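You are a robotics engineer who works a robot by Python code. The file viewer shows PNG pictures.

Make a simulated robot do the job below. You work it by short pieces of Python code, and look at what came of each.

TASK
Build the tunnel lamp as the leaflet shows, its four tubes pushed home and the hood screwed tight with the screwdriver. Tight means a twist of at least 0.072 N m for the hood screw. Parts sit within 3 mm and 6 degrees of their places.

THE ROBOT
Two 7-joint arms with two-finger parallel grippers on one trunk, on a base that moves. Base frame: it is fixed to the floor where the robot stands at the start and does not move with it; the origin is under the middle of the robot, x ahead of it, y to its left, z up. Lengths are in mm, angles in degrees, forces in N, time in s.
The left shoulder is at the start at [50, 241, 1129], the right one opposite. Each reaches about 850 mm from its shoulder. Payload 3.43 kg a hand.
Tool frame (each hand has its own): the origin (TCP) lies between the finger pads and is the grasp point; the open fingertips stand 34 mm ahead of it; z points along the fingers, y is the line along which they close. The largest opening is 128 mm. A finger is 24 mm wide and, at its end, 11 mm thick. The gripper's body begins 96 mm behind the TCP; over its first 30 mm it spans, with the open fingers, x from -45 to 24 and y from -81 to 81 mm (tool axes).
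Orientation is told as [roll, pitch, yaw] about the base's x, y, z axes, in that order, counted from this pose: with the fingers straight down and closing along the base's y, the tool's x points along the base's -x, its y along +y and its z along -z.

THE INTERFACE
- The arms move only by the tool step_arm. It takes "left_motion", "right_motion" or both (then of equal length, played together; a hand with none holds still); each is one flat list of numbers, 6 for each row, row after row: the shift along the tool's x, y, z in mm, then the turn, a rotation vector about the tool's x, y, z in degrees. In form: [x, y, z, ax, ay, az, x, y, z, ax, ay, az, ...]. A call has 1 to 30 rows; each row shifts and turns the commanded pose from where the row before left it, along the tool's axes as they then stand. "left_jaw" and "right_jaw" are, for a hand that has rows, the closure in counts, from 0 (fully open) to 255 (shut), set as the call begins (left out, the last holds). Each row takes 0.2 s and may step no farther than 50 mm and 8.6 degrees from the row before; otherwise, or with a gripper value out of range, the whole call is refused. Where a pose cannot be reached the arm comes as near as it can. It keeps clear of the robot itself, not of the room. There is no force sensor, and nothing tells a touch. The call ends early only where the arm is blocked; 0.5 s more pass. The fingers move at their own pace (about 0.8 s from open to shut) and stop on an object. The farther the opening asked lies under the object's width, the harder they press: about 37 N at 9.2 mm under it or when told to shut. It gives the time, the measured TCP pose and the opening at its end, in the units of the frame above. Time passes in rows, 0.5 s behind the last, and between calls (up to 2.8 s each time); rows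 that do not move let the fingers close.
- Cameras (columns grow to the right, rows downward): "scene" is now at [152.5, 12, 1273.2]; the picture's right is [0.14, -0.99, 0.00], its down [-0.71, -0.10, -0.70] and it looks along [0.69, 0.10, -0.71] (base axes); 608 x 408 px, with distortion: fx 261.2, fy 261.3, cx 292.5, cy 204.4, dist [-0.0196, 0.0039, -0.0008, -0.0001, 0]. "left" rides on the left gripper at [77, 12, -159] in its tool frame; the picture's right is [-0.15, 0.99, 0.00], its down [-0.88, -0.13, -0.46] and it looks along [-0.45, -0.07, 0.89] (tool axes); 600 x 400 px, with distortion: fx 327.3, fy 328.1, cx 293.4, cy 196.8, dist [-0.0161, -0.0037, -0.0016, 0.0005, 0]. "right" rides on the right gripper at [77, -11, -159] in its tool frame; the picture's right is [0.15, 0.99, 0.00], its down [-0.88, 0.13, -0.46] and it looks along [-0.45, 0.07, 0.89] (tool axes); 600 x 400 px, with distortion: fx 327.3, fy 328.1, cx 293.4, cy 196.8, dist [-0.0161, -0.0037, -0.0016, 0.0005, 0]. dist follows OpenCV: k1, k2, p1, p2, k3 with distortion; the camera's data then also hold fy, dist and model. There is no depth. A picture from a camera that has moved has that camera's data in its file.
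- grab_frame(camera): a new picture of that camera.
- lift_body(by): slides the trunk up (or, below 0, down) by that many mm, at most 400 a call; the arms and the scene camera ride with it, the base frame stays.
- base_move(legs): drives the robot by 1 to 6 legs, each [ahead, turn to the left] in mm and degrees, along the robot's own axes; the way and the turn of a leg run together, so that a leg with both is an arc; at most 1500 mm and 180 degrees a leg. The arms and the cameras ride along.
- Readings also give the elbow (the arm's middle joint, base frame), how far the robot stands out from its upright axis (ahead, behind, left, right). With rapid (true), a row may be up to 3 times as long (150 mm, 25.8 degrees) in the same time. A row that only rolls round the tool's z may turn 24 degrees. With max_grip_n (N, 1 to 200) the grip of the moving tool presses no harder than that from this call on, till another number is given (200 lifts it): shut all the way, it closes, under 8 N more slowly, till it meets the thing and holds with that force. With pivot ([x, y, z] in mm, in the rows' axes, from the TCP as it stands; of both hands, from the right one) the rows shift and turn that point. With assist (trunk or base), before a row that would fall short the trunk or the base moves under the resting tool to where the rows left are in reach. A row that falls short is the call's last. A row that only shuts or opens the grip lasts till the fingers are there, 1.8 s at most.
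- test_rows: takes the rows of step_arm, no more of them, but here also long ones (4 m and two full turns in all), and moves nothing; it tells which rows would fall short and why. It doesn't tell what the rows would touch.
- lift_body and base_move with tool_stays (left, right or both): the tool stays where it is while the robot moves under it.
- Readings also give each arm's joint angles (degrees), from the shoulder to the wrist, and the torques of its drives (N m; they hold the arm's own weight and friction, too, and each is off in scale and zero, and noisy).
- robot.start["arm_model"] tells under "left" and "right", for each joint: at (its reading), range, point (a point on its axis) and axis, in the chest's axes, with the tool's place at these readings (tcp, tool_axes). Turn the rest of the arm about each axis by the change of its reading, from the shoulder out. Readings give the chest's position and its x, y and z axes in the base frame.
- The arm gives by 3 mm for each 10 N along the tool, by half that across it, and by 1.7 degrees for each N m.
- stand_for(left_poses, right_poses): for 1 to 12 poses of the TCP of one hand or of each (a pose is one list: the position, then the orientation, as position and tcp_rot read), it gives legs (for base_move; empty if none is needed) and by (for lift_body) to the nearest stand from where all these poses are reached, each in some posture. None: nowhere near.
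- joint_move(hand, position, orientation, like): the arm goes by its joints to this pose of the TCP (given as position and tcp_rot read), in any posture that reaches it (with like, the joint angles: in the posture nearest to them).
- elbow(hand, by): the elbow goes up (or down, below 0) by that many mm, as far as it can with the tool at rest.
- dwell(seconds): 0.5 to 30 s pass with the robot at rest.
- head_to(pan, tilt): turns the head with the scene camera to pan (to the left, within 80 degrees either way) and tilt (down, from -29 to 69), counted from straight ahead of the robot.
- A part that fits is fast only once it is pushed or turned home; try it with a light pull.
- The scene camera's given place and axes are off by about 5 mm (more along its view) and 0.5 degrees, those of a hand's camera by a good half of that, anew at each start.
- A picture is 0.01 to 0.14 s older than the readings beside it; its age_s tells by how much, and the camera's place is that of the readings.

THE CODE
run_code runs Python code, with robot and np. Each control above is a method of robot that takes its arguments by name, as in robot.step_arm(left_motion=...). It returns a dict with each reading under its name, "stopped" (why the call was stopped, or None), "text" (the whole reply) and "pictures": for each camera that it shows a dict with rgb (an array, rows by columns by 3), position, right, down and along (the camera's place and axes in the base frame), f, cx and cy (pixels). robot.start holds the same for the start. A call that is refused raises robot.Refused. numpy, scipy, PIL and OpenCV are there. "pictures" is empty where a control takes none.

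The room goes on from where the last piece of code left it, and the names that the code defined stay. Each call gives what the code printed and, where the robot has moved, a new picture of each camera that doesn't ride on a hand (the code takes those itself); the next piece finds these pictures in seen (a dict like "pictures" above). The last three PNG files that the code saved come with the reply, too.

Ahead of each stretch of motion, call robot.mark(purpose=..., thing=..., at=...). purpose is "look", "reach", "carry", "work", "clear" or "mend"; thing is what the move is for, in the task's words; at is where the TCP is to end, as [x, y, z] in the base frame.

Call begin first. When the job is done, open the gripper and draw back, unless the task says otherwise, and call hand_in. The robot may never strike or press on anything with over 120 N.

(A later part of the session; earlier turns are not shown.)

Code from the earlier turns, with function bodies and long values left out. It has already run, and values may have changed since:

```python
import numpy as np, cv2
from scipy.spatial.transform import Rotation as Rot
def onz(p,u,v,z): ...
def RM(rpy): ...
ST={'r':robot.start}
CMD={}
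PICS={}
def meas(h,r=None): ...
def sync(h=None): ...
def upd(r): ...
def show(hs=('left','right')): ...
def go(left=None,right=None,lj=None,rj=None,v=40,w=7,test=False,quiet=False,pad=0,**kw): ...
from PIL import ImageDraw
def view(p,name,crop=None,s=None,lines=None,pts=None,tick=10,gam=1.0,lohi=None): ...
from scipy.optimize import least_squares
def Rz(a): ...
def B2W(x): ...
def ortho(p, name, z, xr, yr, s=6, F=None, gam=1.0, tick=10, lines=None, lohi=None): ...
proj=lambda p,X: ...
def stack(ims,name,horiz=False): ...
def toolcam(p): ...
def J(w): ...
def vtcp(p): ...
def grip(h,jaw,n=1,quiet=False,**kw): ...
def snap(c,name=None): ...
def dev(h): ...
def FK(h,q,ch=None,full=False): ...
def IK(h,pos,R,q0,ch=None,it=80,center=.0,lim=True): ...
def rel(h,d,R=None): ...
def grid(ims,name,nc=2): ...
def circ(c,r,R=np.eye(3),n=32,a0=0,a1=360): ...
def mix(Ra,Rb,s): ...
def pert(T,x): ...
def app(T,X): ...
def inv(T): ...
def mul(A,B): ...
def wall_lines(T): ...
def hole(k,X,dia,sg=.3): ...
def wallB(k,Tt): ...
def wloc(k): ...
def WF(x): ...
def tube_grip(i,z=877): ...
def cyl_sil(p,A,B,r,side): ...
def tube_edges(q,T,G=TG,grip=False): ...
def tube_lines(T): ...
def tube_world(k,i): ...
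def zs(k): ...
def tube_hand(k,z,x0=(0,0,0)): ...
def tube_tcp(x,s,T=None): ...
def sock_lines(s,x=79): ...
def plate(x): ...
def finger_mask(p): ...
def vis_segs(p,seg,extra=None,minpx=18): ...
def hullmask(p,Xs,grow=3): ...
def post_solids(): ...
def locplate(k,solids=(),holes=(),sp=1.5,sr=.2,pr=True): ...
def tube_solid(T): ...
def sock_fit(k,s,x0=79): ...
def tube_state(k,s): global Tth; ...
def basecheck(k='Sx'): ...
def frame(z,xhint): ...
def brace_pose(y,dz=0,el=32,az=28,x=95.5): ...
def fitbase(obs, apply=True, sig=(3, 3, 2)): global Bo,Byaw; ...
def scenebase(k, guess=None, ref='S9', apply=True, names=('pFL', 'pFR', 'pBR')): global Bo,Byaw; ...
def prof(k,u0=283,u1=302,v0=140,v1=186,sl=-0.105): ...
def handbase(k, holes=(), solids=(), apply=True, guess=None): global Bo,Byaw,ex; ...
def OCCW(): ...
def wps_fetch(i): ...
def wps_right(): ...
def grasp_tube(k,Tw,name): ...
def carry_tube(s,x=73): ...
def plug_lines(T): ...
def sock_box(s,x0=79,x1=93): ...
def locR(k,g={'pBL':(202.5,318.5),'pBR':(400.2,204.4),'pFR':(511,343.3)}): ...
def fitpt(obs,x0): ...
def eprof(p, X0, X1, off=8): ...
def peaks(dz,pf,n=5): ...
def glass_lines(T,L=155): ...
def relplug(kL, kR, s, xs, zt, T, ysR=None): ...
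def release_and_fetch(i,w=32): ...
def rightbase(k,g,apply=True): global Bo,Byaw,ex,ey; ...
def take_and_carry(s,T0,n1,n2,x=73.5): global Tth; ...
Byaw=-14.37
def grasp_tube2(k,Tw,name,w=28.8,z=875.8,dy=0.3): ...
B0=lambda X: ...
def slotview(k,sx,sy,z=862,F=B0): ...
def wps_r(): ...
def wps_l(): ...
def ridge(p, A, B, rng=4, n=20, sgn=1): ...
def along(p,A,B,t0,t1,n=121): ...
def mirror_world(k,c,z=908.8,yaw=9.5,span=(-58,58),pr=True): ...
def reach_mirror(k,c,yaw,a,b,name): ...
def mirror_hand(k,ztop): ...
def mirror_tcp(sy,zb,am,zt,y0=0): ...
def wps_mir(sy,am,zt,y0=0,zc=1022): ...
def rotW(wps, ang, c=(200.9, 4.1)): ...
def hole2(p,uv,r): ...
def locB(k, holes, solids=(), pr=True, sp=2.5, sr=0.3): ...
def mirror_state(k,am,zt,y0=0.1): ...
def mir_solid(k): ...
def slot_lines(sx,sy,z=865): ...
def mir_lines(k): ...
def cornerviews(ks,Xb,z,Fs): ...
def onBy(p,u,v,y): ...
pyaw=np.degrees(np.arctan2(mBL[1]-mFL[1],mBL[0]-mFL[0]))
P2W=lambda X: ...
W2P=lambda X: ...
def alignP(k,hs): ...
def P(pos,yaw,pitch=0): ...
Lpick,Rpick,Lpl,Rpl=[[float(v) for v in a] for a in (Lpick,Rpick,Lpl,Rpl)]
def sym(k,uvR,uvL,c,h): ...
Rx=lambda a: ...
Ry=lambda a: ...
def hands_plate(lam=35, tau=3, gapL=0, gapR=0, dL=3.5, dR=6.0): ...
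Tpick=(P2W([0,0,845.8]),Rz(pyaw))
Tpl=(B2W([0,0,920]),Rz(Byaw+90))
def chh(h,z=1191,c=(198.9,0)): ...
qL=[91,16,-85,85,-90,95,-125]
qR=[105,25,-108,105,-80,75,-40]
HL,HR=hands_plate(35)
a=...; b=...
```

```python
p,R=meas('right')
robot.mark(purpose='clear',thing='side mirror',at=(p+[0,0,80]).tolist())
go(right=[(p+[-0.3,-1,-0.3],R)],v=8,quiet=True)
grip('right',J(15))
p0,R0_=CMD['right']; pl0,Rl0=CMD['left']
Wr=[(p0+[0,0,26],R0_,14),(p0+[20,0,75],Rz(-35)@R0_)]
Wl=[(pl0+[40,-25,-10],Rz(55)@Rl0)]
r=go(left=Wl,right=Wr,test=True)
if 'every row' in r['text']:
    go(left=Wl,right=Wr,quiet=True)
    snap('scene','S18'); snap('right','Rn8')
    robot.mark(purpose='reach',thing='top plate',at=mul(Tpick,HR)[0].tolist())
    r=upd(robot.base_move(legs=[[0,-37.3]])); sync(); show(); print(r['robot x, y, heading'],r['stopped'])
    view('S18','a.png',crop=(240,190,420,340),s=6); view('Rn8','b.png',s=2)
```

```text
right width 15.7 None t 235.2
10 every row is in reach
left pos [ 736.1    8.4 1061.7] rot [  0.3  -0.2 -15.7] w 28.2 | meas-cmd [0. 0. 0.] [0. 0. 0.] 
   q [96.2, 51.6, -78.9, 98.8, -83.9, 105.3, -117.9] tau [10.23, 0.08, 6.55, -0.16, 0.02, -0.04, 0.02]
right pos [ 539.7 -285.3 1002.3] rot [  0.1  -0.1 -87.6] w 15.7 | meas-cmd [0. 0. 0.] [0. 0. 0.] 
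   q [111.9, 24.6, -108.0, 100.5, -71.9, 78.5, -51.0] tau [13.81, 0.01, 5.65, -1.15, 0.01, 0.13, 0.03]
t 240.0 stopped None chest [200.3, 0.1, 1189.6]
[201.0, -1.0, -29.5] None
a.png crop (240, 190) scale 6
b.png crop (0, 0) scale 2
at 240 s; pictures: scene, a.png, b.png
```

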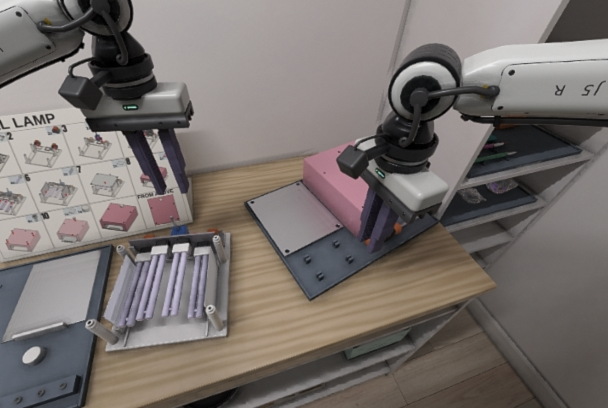

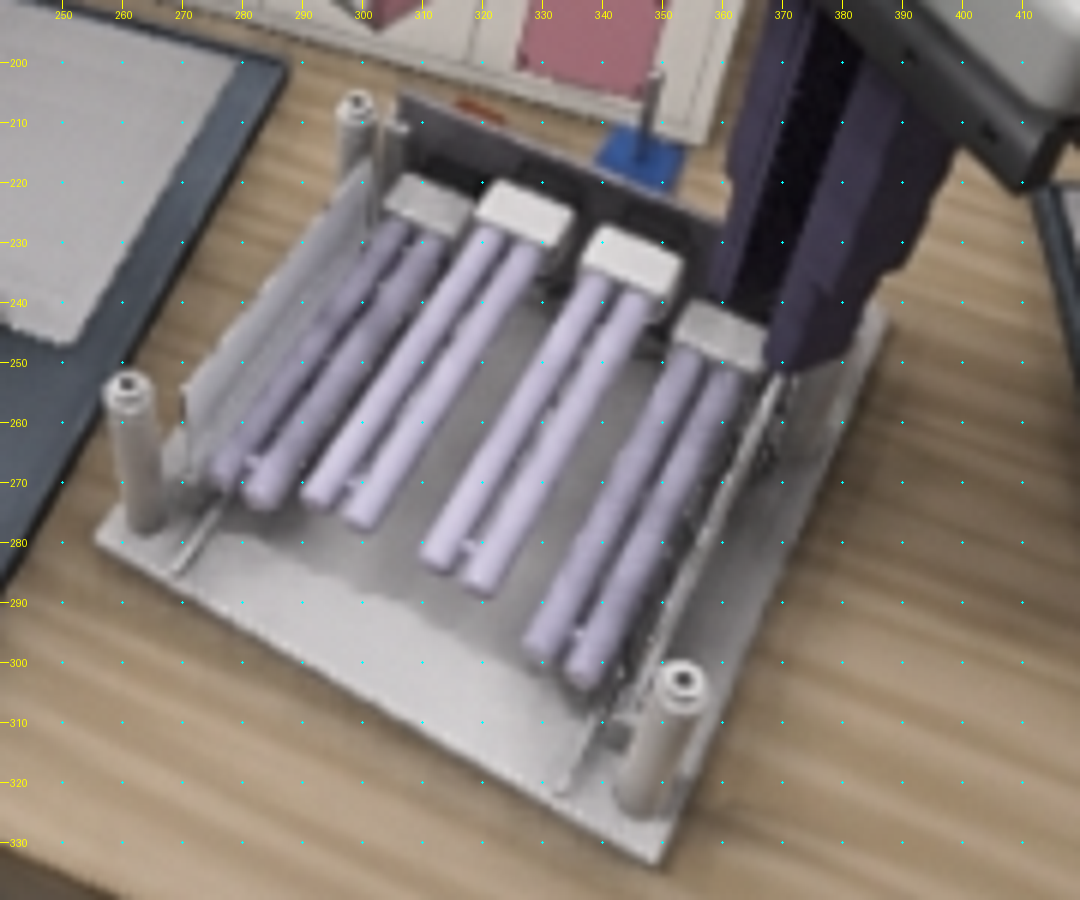

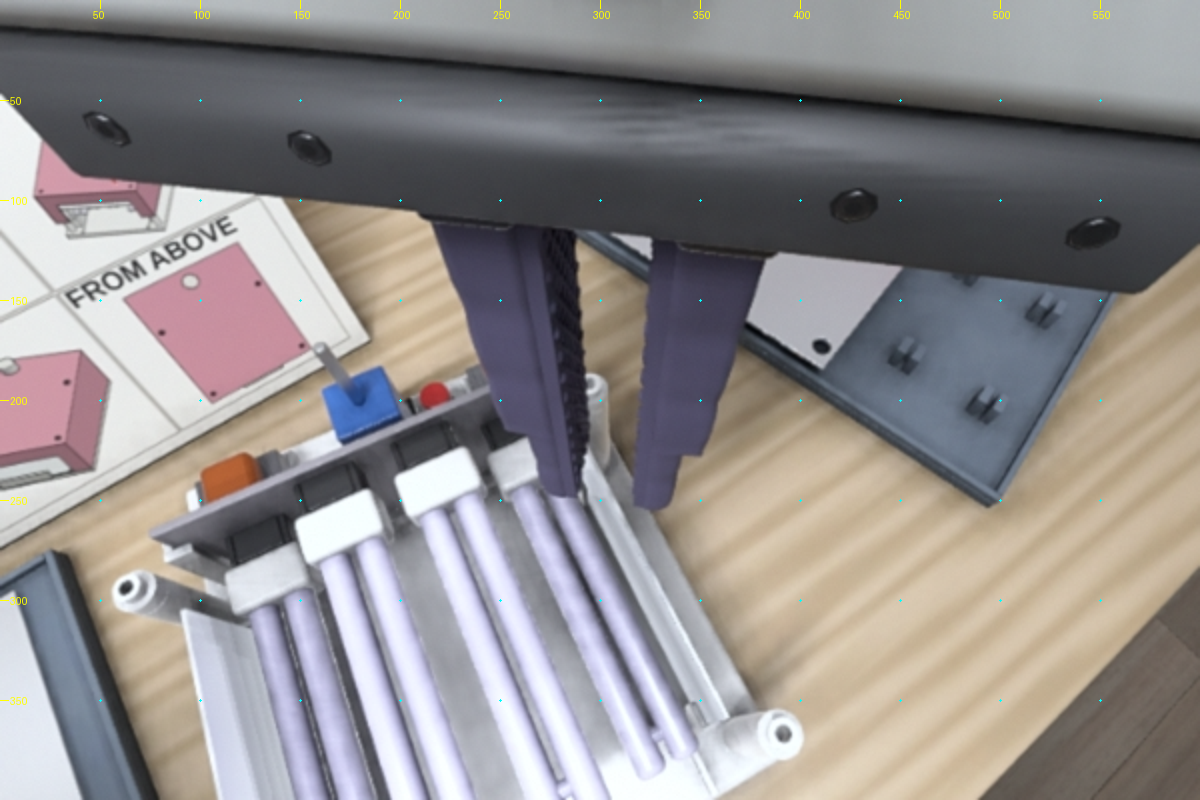

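```python
HL,HR=hands_plate(35,gapL=4,gapR=4); TL=mul(Tpick,HL); TR=mul(Tpick,HR)
pl0,Rl0=CMD['left']; pr0,Rr0=CMD['right']
Wl=[(TL[0]+[-15,45,95],mix(Rl0,TL[1],.8)),(TL[0]+[0,0,22],TL[1],25)]
Wr=[(TR[0]+[-15,-3,90],mix(Rr0,TR[1],.9)),(TR[0]+[0,0,22],TR[1],25)]
r=go(left=Wl+[TL],right=Wr+[TR],test=True)
if 'every row' in r['text']:
    go(left=Wl,right=Wr,lj=255,rj=J(96))
    snap('left','Lp1'); snap('right','Rp1')
    PLN=lambda T,z=1.5:[app(T,[[100.5,83.7,z],[100.5,-83.7,z],[-100.5,-83.7,z],[-100.5,83.7,z],[100.5,83.7,z]])]+[circ(app(T,[a*92,b*72,z]),5.25,T[1]) for a in (1,-1) for b in (1,-1)]
    view('Lp1','a.png',s=2.4,lines=PLN(Tpick)); view('Rp1','b.png',s=2.4,lines=PLN(Tpick))
```

```text
16 every row is in reach
left pos [ 874.9 -210.9  898. ] rot [-34.9   3.    9.6] w 0.0 | meas-cmd [-1.1 -3.2 -0.5] [0.1 0.  0.1] 
   q [73.0, 24.5, -71.9, 47.9, -86.9, 59.3, -125.0] tau [15.02, 1.53, 5.34, 2.7, 0.24, -0.38, 0.07]
right pos [ 644.4 -253.1  895.2] rot [   0.1    1.5 -170.7] w 95.4 | meas-cmd [-0.2 -0.1 -0.3] [-0.1 -0.  -0.2] 
   q [100.8, 3.3, -118.6, 71.4, -70.2, 66.6, 22.7] tau [16.3, 0.49, 5.27, -1.18, 0.04, 0.03, -0.04]
t 243.6 stopped None chest [200.2, -0.3, 1188.3]
a.png crop (0, 0) scale 2.4
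b.png crop (0, 0) scale 2.4
at 244 s; pictures: scene, a.png, b.png
```

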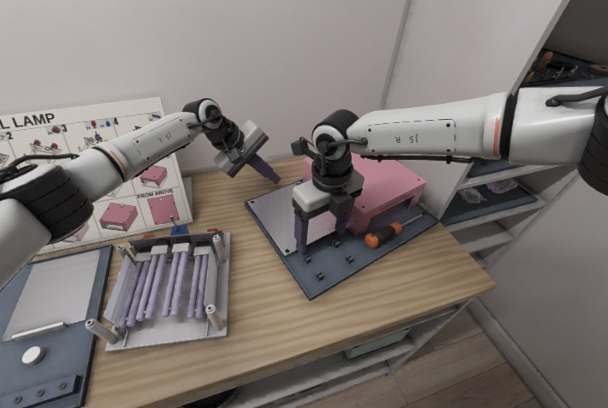

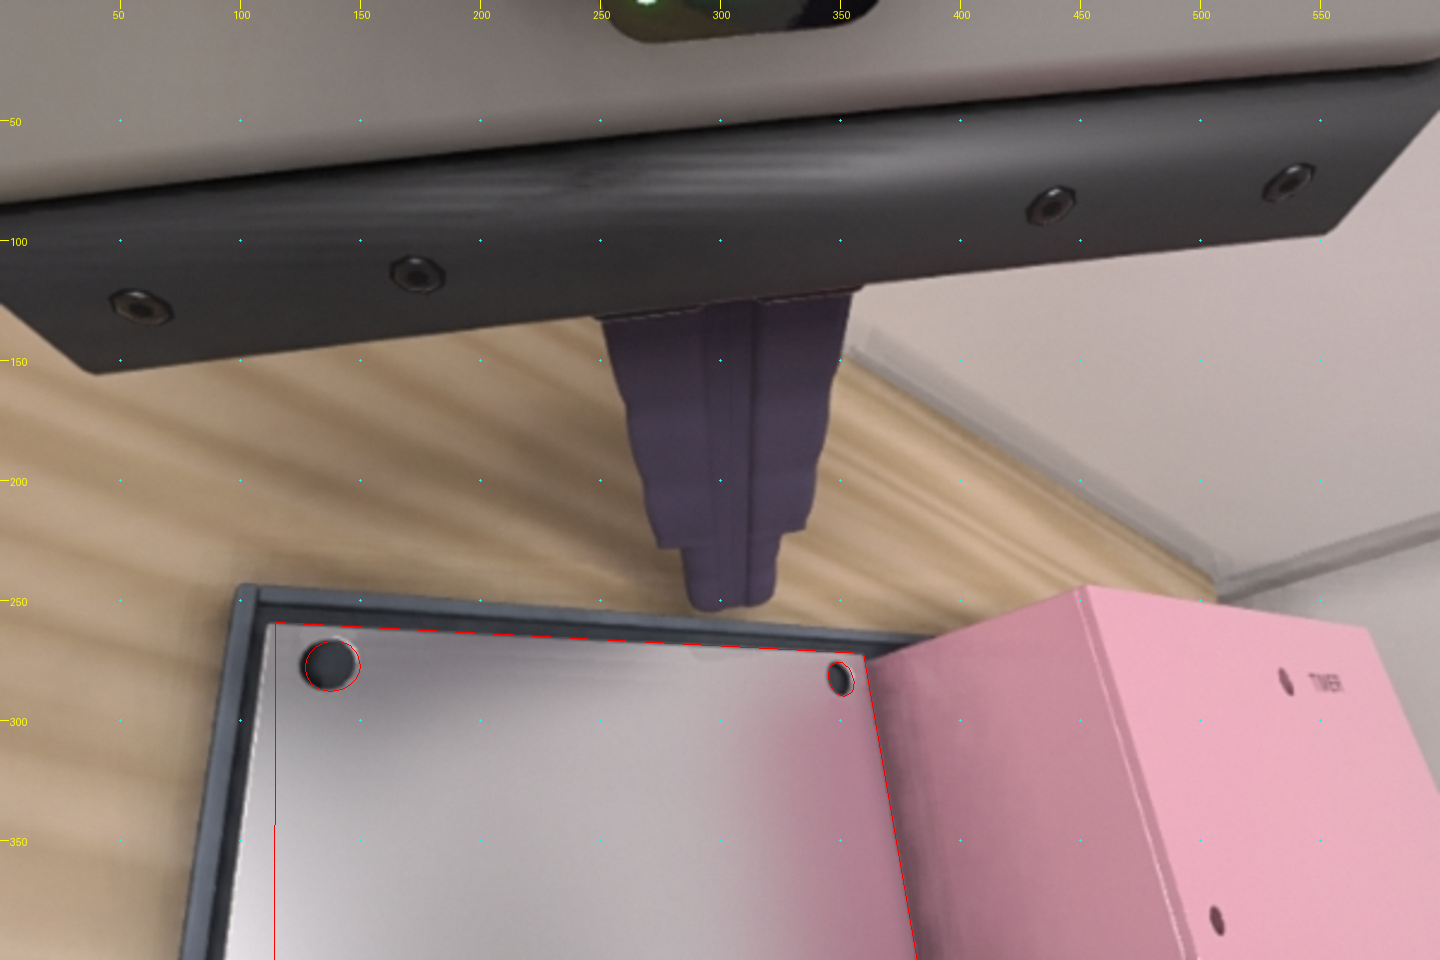

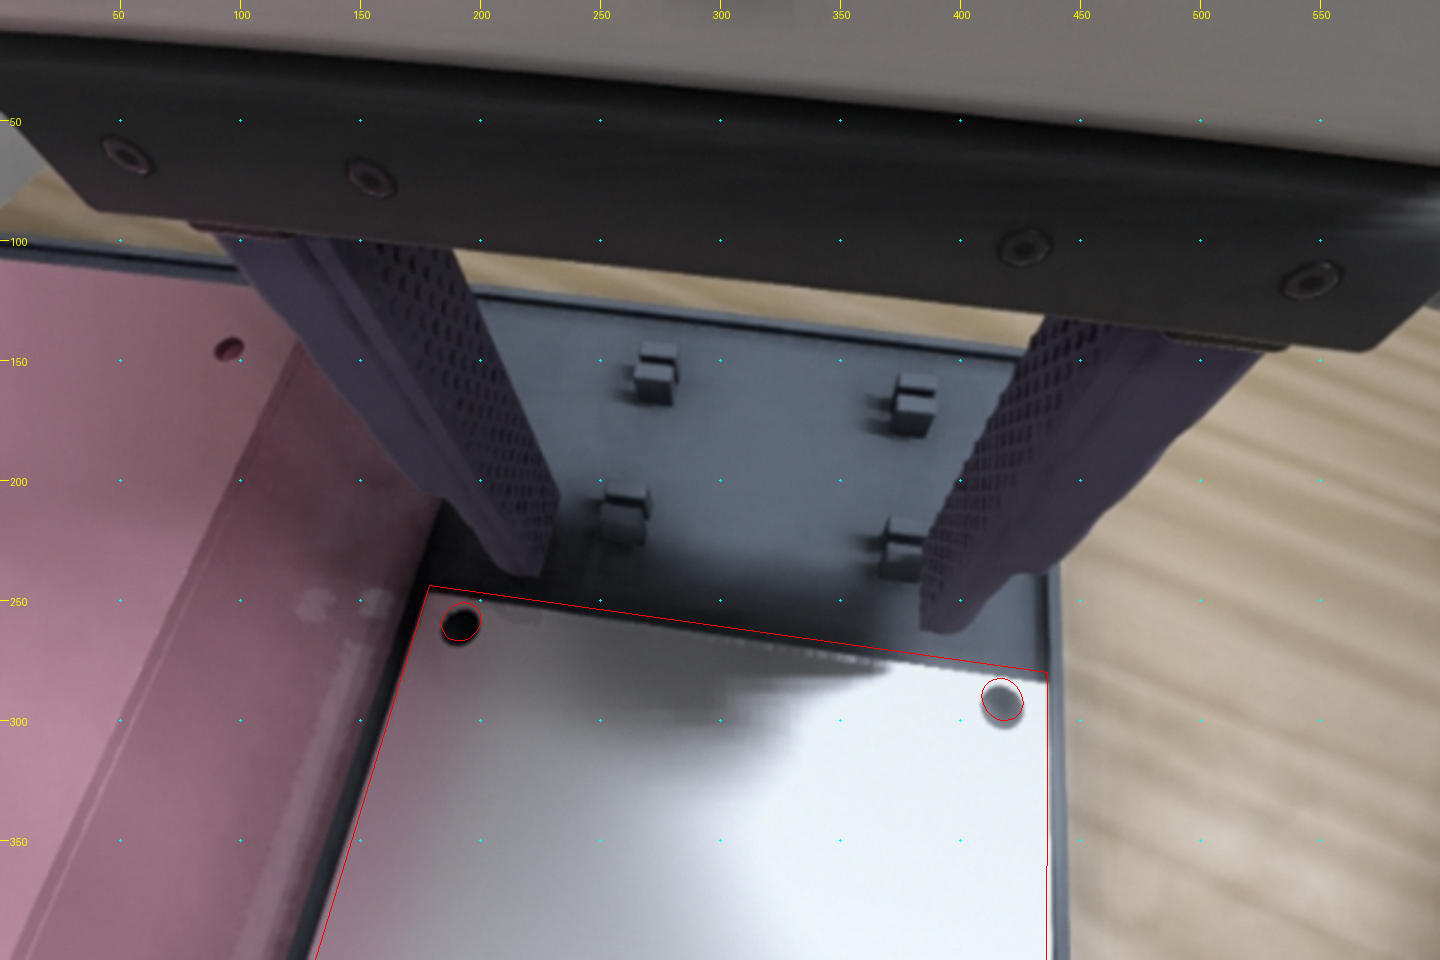

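```python
def blobE(p,X,R,r,it=3,uv=None):
    # centre of a round hole (centre X, radius r, plane axes R) using an elliptical window
    g=p['rgb'].astype(float).mean(2); c0=proj(p,X)[0]; Jm=np.array([proj(p,X+R[:,0])[0]-c0,proj(p,X+R[:,1])[0]-c0]).T; Ji=np.linalg.inv(Jm)
    c=np.array(uv if uv is not None else c0,float); n=int(np.abs(Jm).sum(1).max()*(r+4))+2
    for k in range(it+3):
        yy,xx=np.mgrid[max(0,int(c[1])-n):min(400,int(c[1])+n+1),max(0,int(c[0])-n):min(600,int(c[0])+n+1)]
        d=np.linalg.norm(np.stack([xx-c[0],yy-c[1]],-1)@Ji.T,axis=-1); w=g[yy,xx]
        hi=np.median(w[(d>r+.8)&(d<r+2.3)]); lo=np.percentile(w[d<r*.8],60); th=(hi+lo)/2
        m=np.clip((th-w)/(abs(hi-lo)*.3+1e-6)*np.sign(hi-lo)+.5,0,1)*(d<r+(2.5 if k<3 else 1.2))
        c=np.array([(m*xx).sum(),(m*yy).sum()])/m.sum()
    return c
def plate_fit(k,T0,hs,guess=None,sig=(5,5,3,.25,.25,1.5),pr=True):
    p=PICS[k]; U=[blobE(p,app(T0,[a*92,b*72,.75]),T0[1],5.1,uv=guess[i] if guess else None) for i,(a,b) in enumerate(hs)]
    X=np.array([[a*92,b*72,.75] for a,b in hs]); c=X.mean(0)
    mk=lambda x:mul(pert(mul(T0,(c,np.eye(3))),x),(-c,np.eye(3)))
    s=least_squares(lambda x:np.r_[((proj(p,app(mk(x),X))-U)/.25).ravel(),x/np.array(sig)],np.zeros(6)); T=mk(s.x)
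    if pr: print(k,'plate fit',np.round(s.x,2).tolist(),'res',np.round(s.fun[:-6]*.25,2).tolist(),'sd',np.round(np.sqrt(np.diag(np.linalg.inv(s.jac.T@s.jac))),2).tolist())
    return T
def hand_in_plate(k,T):
    H=mul(inv(T),vtcp(k)); 
    if PICS[k]['cam']=='left': o=[app(H,[12,12.2,34])]
    else: o=[app(H,[12,s*54,34]) for s in (1,-1)]
    print(k,'tips in plate frame',[np.round(a,2).tolist() for a in o],'z-axis',np.round(np.degrees(H[1][:,2]),1)); return H
TpL=plate_fit('Lp1',Tpick,[(1,1),(1,-1)]); TpR=plate_fit('Rp1',Tpick,[(-1,1),(-1,-1)])
hand_in_plate('Lp1',TpL); hand_in_plate('Rp1',TpR)
a=view('Lp1',None,crop=(90,225,400,320),s=5,lines=PLN(TpL),gam=.7); b=view('Rp1',None,crop=(160,200,470,320),s=5,lines=PLN(TpR),gam=.7); stack([a,b],'a.png')
```

```text
Lp1 plate fit [-0.01, 1.27, 0.68, -0.01, 0.0, -0.02] res [0.0, 0.0, -0.01, 0.0] sd [0.18, 0.17, 0.55, 0.25, 0.25, 0.11]
Rp1 plate fit [1.64, 0.18, 0.33, -0.0, 0.0, -0.2] res [-0.0, -0.0, 0.0, 0.0] sd [0.13, 0.15, 0.33, 0.25, 0.25, 0.1]
Lp1 tips in plate frame [[103.3, -7.32, 17.22]] z-axis [ -2.5 -32.7 -47. ]
Rp1 tips in plate frame [[-104.68, -55.49, 15.53], [-104.86, 52.51, 15.33]] z-axis [  1.4  -0.1 -57.3]
at 244 s; pictures: a.png
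```

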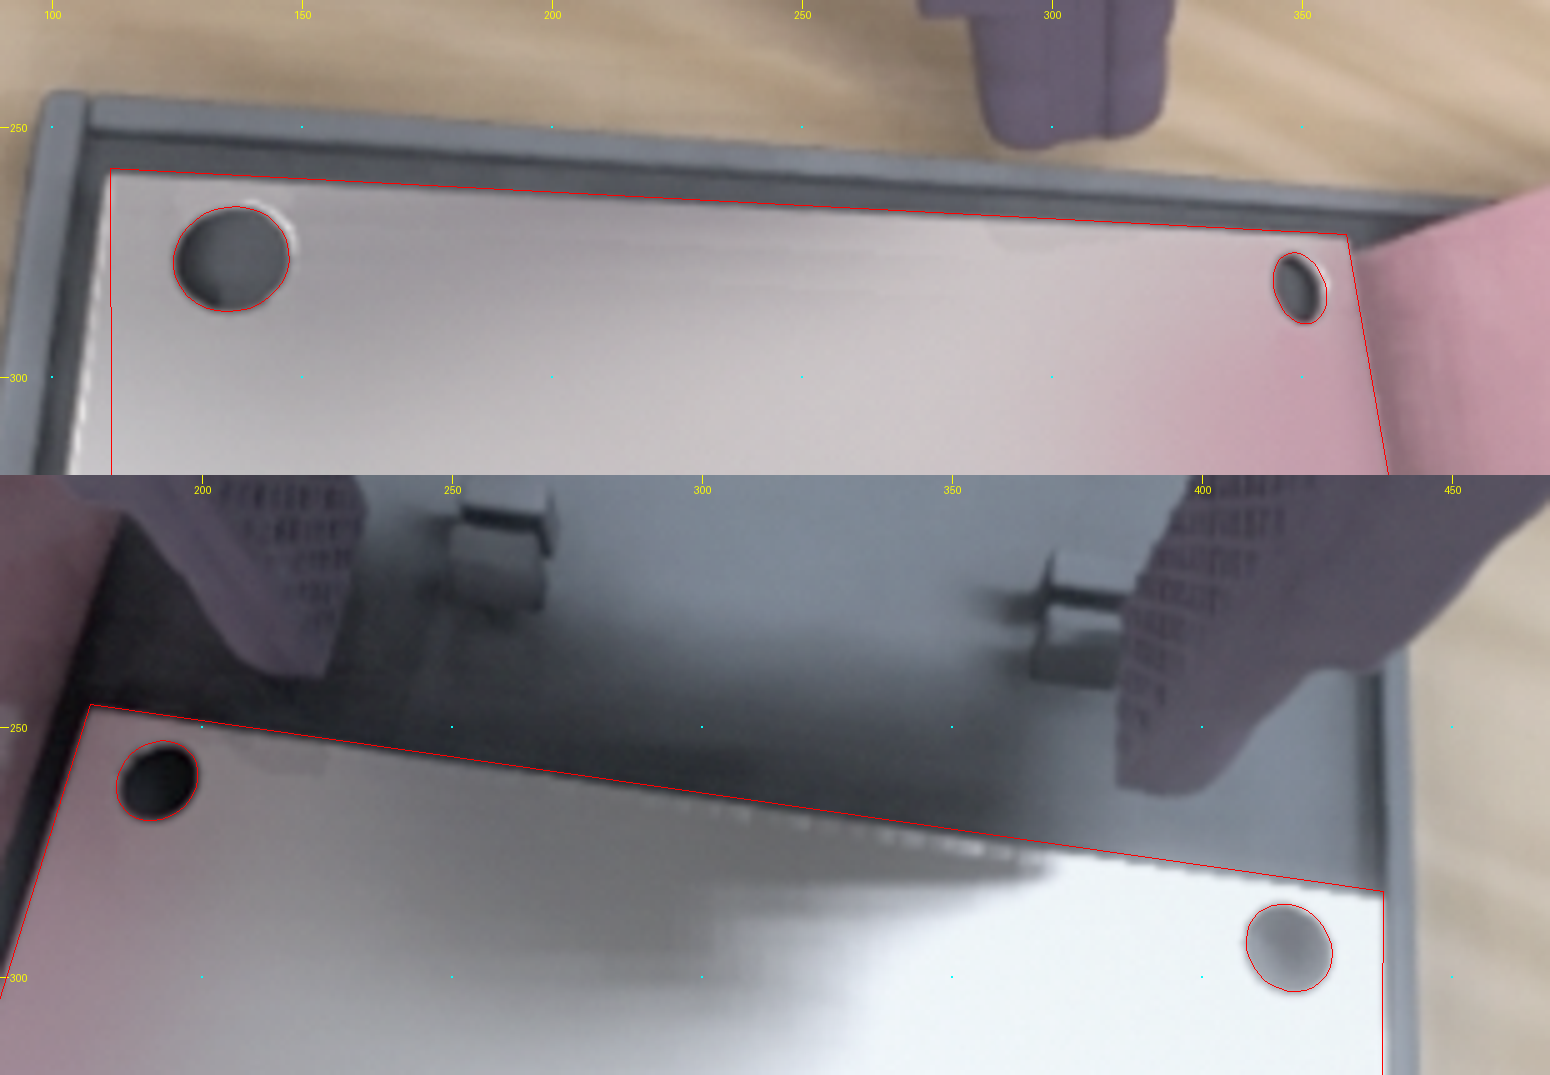

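```python
print(proj(toolcam('Lp1'),[[12,0,34],[12,12.2,34],[12,-12.2,34]]),proj(toolcam('Rp1'),[[12,49,34],[-12,49,34],[12,-49,34],[-12,-49,34]]))
RP=Rz(pyaw)
dL=RP@[1.0,3.5,-22.3]; dR=RP@[0,1,-21.3]
go(left=[rel('left',dL*[1,1,.45]),rel('left',dL,None)+(3.5,)],right=[rel('right',dR*[1,1,.45]),rel('right',dR)+(3.5,)],v=6)
snap('left','Lp2'); snap('right','Rp2')
TpL=plate_fit('Lp2',TpL,[(1,1),(1,-1)]); TpR=plate_fit('Rp2',TpR,[(-1,1),(-1,-1)])
hand_in_plate('Lp2',TpL); hand_in_plate('Rp2',TpR)
a=view('Lp2',None,crop=(70,205,380,300),s=5,lines=PLN(TpL),gam=.7); b=view('Rp2',None,crop=(160,190,470,310),s=5,lines=PLN(TpR),gam=.7); stack([a,b],'a.png')
```

```text
[[305.3 253. ]
 [285.6 255.7]
 [324.9 250.2]] [[223.4 239.5]
 [232.9 205. ]
 [383.1 262. ]
 [384.6 225.2]]
left pos [ 874.7 -205.4  876.8] rot [-34.9   3.    9.6] w 0.0 | meas-cmd [-1.7 -1.4  0.6] [0.1 0.  0.1] 
   q [70.9, 24.2, -71.7, 46.3, -86.5, 57.7, -127.4] tau [14.28, 1.11, 4.99, 3.06, 0.24, -0.42, 0.12]
right pos [ 646.9 -252.2  886.1] rot [  -1.4    1.8 -170.6] w 94.7 | meas-cmd [ 2.5 -0.2 11.9] [ 1.4 -0.1 -0.1] 
   q [99.1, 3.6, -118.2, 70.2, -70.0, 65.8, 21.2] tau [6.06, -1.5, 0.21, 1.93, -0.22, -0.27, -0.03]
t 246.1 stopped None chest [197.7, 0.6, 1189.3]
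Lp2 plate fit [0.08, 0.48, -0.94, 0.01, 0.0, 0.07] res [-0.0, -0.0, 0.01, -0.0] sd [0.2, 0.19, 0.55, 0.25, 0.25, 0.11]
Rp2 plate fit [-1.5, 0.86, 2.31, 0.0, 0.0, 0.47] res [-0.01, 0.0, 0.01, 0.0] sd [0.12, 0.16, 0.3, 0.25, 0.25, 0.1]
Lp2 tips in plate frame [[104.8, -1.79, -4.2]] z-axis [ -2.4 -32.7 -47. ]
Rp2 tips in plate frame [[-104.14, -53.84, 5.22], [-103.7, 54.12, 8.19]] z-axis [  1.7   1.6 -57.2]
at 246 s; pictures: scene, a.png
```

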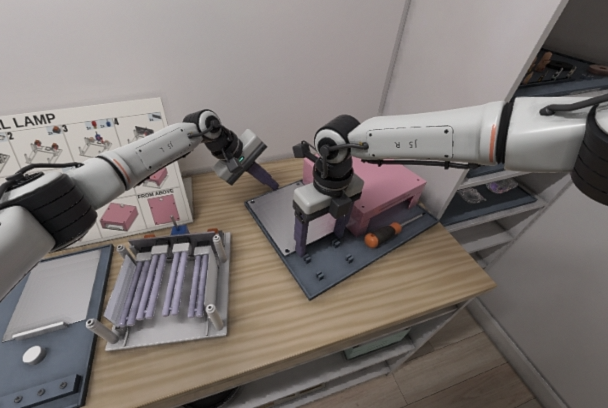

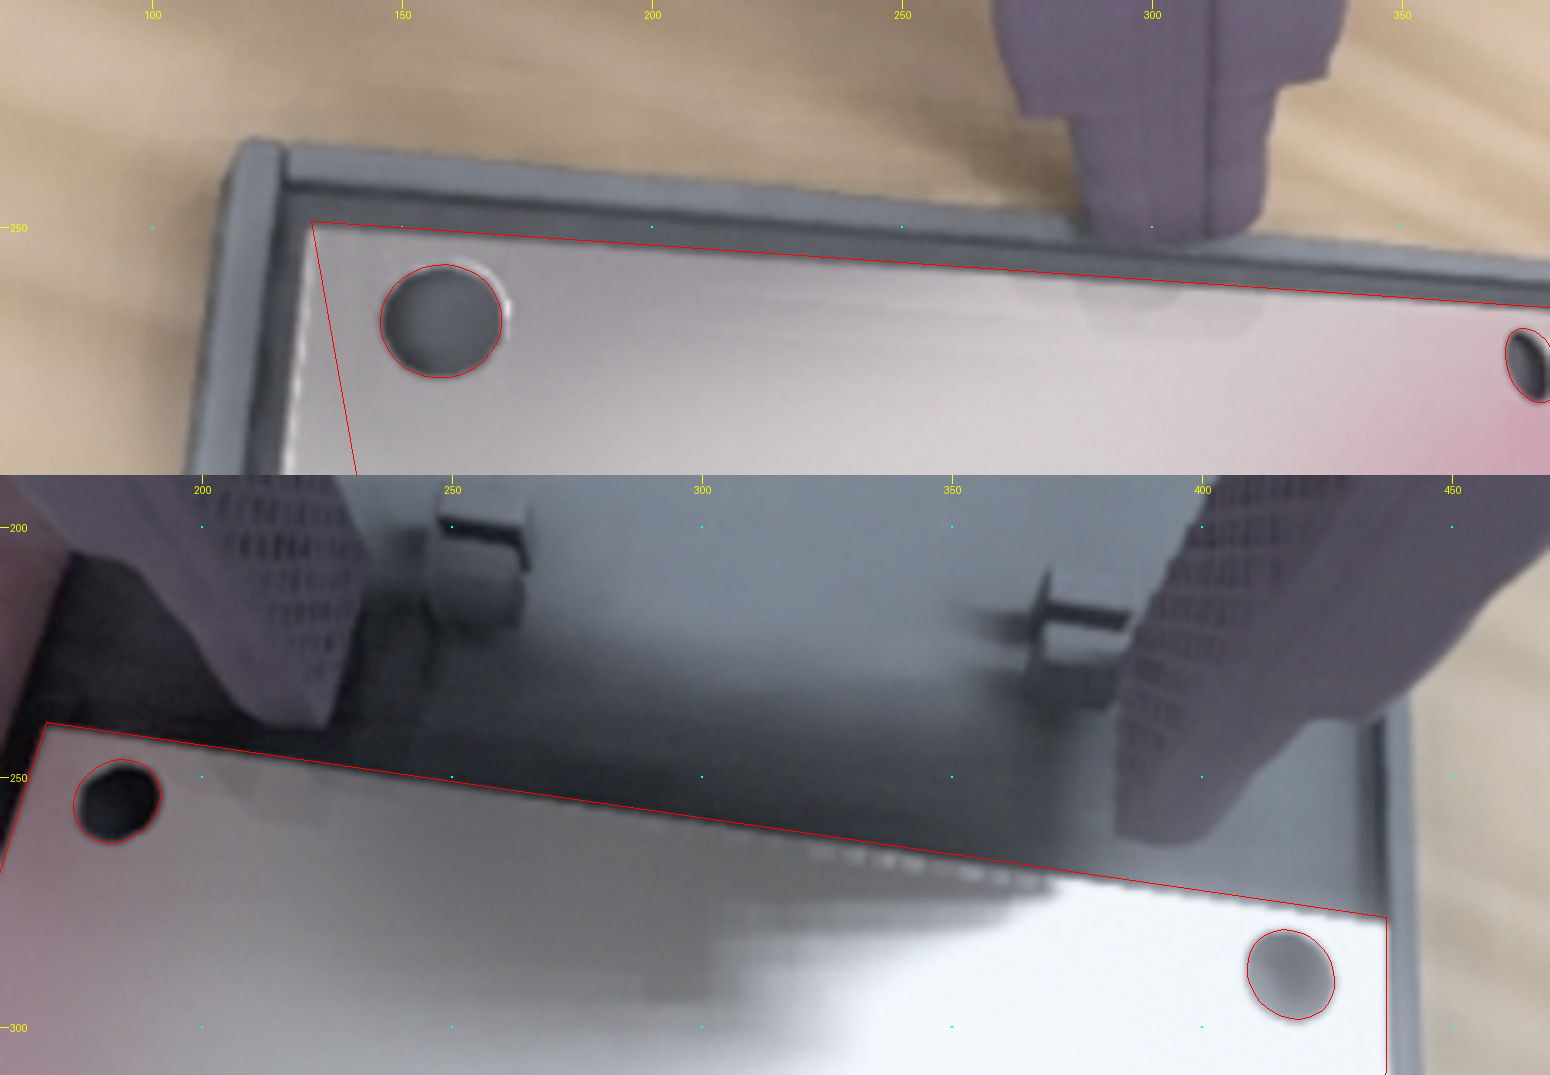

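```python
ims=[]
for k,z in (('Rp1',854),('Rp1',839),('Rn2',854),('Rn7',854)):
    im=ortho(k,None,z,(-190,-85),(-75,85),s=5,F=P2W,tick=10,gam=.6); ImageDraw.Draw(im).text((100,15),k+' %g'%z,fill=(255,0,255)); ims.append(im)
grid(ims,'a.png',nc=2)
```

```text
at 246 s; pictures: a.png
```

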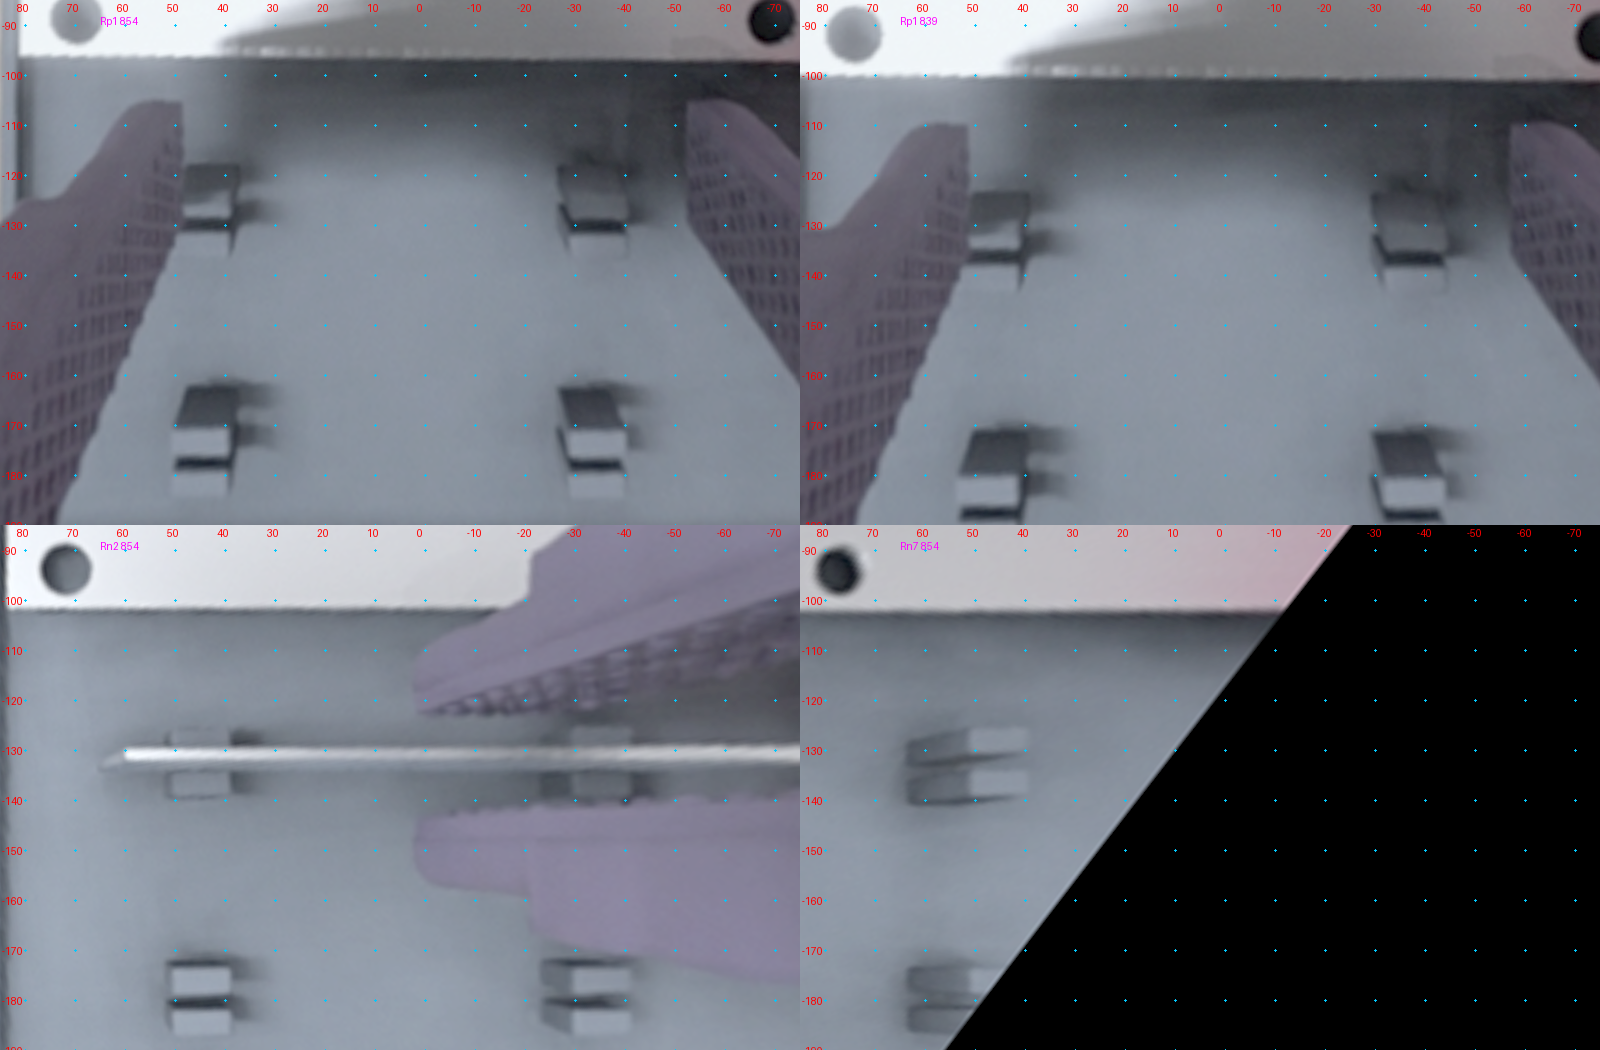

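```python
robot.mark(purpose='mend',thing='top plate',at=rel('right',RP@[0,4,-1])[0].tolist())
go(right=[rel('right',RP@[0,0,15])],v=8,quiet=True)
go(right=[rel('right',RP@[0.5,4,0])+(2.5,),rel('right',RP@[0.5,4,-16])],v=4,rj=J(100))
snap('right','Rp3'); TpR=plate_fit('Rp3',TpR,[(-1,1),(-1,-1)]); hand_in_plate('Rp3',TpR)
view('Rp3','a.png',crop=(140,180,470,310),s=5,lines=PLN(TpR),gam=.7)
```

```text
right pos [ 645.7 -247.5  874.9] rot [   0.2    1.5 -170.6] w 99.2 | meas-cmd [1.5 0.5 1.7] [-0.2 -0.  -0.1] 
   q [98.9, 1.8, -120.2, 70.4, -70.8, 64.3, 23.2] tau [16.2, 1.38, 5.01, -0.75, -0.15, -0.06, -0.05]
t 249.1 stopped None chest [200.1, -1.9, 1190.0]
Rp3 plate fit [0.27, -1.0, -2.16, 0.0, 0.0, 0.02] res [0.01, 0.0, -0.01, -0.0] sd [0.12, 0.15, 0.28, 0.25, 0.25, 0.1]
Rp3 tips in plate frame [[-103.71, -48.48, -4.89], [-103.23, 59.52, -4.97]] z-axis [  1.4  -0.  -57.3]
a.png crop (140, 180) scale 5
at 249 s; pictures: scene, a.png
```

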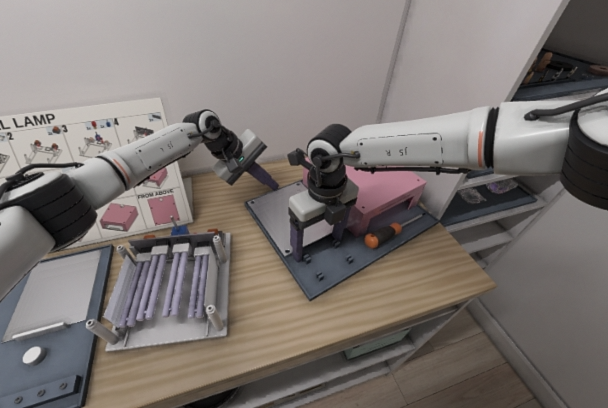

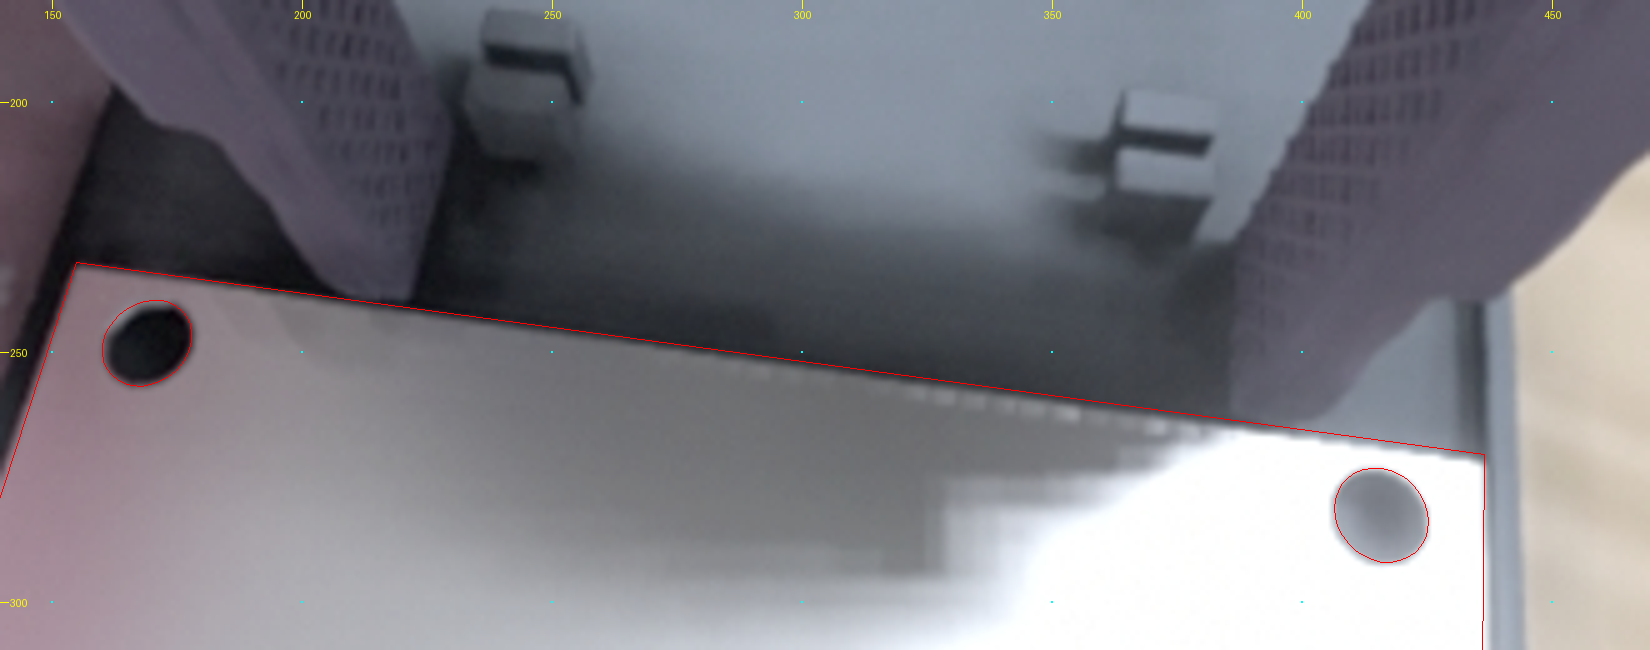

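```python
robot.mark(purpose='reach',thing='top plate',at=rel('right',RP@[3,0,-1])[0].tolist())
tauL0=np.array(ST['r']['left_joint torques']); tauR0=np.array(ST['r']['right_joint torques'])
go(left=[rel('left',RP@[-3.5,0,-2]),rel('left',RP@[-10.3,0,-2])],right=[rel('right',RP@[2.3,0,-1]),rel('right',RP@[9,0,-1])],v=2.2)
snap('left','Lp4'); snap('right','Rp4')
TpL=plate_fit('Lp4',TpL,[(1,1),(1,-1)]); TpR=plate_fit('Rp4',TpR,[(-1,1),(-1,-1)])
HLc=hand_in_plate('Lp4',TpL); HRc=hand_in_plate('Rp4',TpR)
def force(h,tau0,r=None):
    r=r or ST['r']; q=r[h+'_joint angles']; p,Q,P_,A_=FK(h,q,None,True); tip=p+Q@[0,0,32]
    Jm=np.cross(A_,tip-P_)/1000; return -np.linalg.lstsq(Jm,np.array(r[h+'_joint torques'])-tau0,rcond=None)[0]
print('force on left',force('left',tauL0)@RP,'on right',force('right',tauR0)@RP,'dev',dev('left')@RP,dev('right')@RP)
a=view('Lp4',None,crop=(90,205,400,300),s=5,lines=PLN(TpL),gam=.7); b=view('Rp4',None,crop=(150,190,460,310),s=5,lines=PLN(TpR),gam=.7); stack([a,b],'a.png')
```

```text
left pos [ 871.5 -204.8  876.5] rot [-35.2   2.3  10.1] w 0.0 | meas-cmd [5.3 0.9 2.3] [-0.1 -0.7  0.6] 
   q [70.4, 25.7, -72.3, 50.0, -88.0, 56.2, -124.6] tau [9.4, -2.66, 2.53, 6.33, 1.03, 1.47, 0.17]
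right pos [ 650.4 -246.8  873.5] rot [   0.2    1.2 -170.5] w 99.2 | meas-cmd [-2.7 -0.3  1.3] [-0.2  0.3 -0. ] 
   q [98.1, 0.7, -119.9, 67.8, -70.4, 65.2, 21.9] tau [16.54, 0.85, 5.34, -2.0, -0.56, -0.82, -0.17]
t 250.7 stopped None chest [200.1, -1.7, 1190.0]
Lp4 plate fit [2.19, -0.16, 1.77, -0.02, 0.0, -0.02] res [0.0, 0.0, -0.01, 0.0] sd [0.22, 0.2, 0.55, 0.25, 0.25, 0.12]
Rp4 plate fit [0.9, -0.96, 0.75, -0.0, 0.0, -0.03] res [-0.0, -0.0, 0.0, 0.0] sd [0.12, 0.15, 0.28, 0.25, 0.25, 0.11]
Lp4 tips in plate frame [[100.34, -1.31, -4.51]] z-axis [ -1.5 -33.1 -46.8]
Rp4 tips in plate frame [[-100.55, -49.58, -6.33], [-100.23, 58.42, -6.39]] z-axis [  1.1  -0.  -57.3]
force on left [ 9.2 -2.5  1.6] on right [-4.3  0.3  2. ] dev [5.4 0.  2.3] [-2.7  0.1  1.3]
at 251 s; pictures: scene, a.png
```

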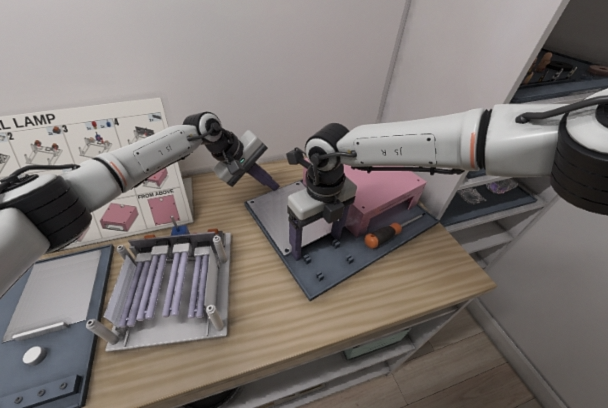

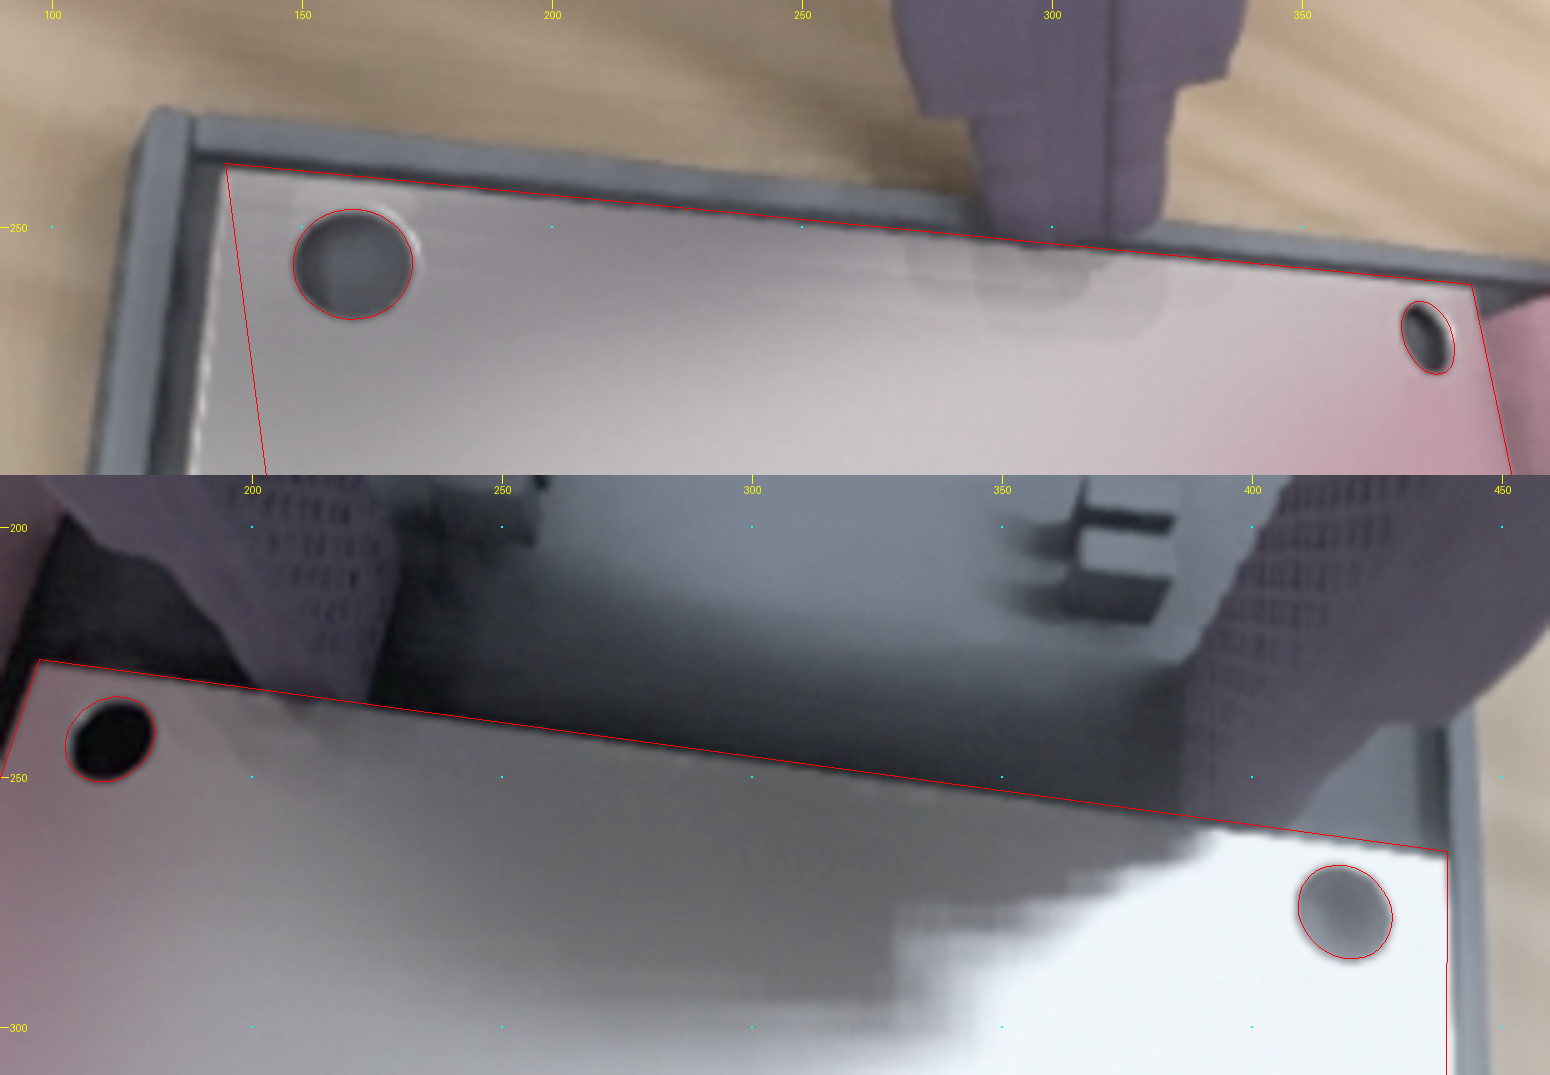

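```python
robot.mark(purpose='carry',thing='top plate',at=mul(Tpl,HRc)[0].tolist())
go(left=[rel('left',RP@[-2.5,0,0]),rel('left',RP@[-2.5,0,7])],right=[rel('right',RP@[2.5,0,0]),rel('right',RP@[2.5,0,6])],v=2.2)
def plate_check(nl,nr):
    global HLc,HRc,TpL,TpR
    snap('left',nl); snap('right',nr)
    TpL=plate_fit(nl,mul(vtcp(nl),inv(HLc)),[(1,1),(1,-1)],sig=(5,5,3,.5,.5,1.5)); TpR=plate_fit(nr,mul(vtcp(nr),inv(HRc)),[(-1,1),(-1,-1)],sig=(5,5,3,.5,.5,1.5))
    HLc=hand_in_plate(nl,TpL); HRc=hand_in_plate(nr,TpR)
    eL=app(TpL,[[92,72,0],[92,-72,0]]); eR=app(TpR,[[-92,72,0],[-92,-72,0]]); print('holes z',np.round(eL[:,2],1),np.round(eR[:,2],1),'dev',dev('left')@TpL[1],dev('right')@TpL[1])
plate_check('Lp5','Rp5')
print('force on left',force('left',tauL0)@RP,'on right',force('right',tauR0)@RP)
a=view('Lp5',None,crop=(90,205,400,300),s=5,lines=PLN(TpL),gam=.7); b=view('Rp5',None,crop=(150,190,460,310),s=5,lines=PLN(TpR),gam=.7); stack([a,b],'a.png')
```

```text
left pos [ 871.1 -206.1  879.5] rot [-34.9   2.1  10.1] w 0.0 | meas-cmd [ 7.4  0.  -1.7] [ 0.3 -0.9  0.6] 
   q [70.7, 26.3, -72.6, 51.5, -88.5, 56.3, -123.3] tau [11.97, -4.49, 4.7, 8.61, 1.76, 1.43, 0.17]
right pos [ 651.4 -246.   875.3] rot [   0.1    0.3 -170.5] w 99.2 | meas-cmd [-4.2  0.1 -2.9] [-0.3  1.2 -0. ] 
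   q [98.0, 0.2, -119.6, 66.6, -69.7, 66.6, 21.1] tau [19.98, -0.11, 7.89, -4.61, -1.17, -2.9, -0.18]
t 252.2 stopped None chest [200.4, -2.0, 1190.0]
Lp5 plate fit [1.56, 0.17, -0.22, 0.02, 0.0, 0.0] res [-0.0, 0.0, 0.0, 0.0] sd [0.37, 0.3, 0.92, 0.47, 0.5, 0.18]
Rp5 plate fit [-0.05, 0.17, 0.68, -0.0, -0.0, 0.01] res [-0.0, 0.0, 0.0, 0.0] sd [0.14, 0.25, 0.3, 0.5, 0.5, 0.16]
Lp5 tips in plate frame [[98.78, -1.22, -4.29]] z-axis [ -1.5 -33.1 -46.7]
Rp5 tips in plate frame [[-100.52, -49.75, -7.02], [-100.19, 58.25, -7.07]] z-axis [  1.1  -0.  -57.3]
holes z [851.  850.4] [848.8 849. ] dev [ 7.3 -1.2 -1.7] [-4.1  0.8 -2.9]
force on left [12.9 -3.1 -4.4] on right [-13.3   0.   -0.3]
at 252 s; pictures: scene, a.png
```

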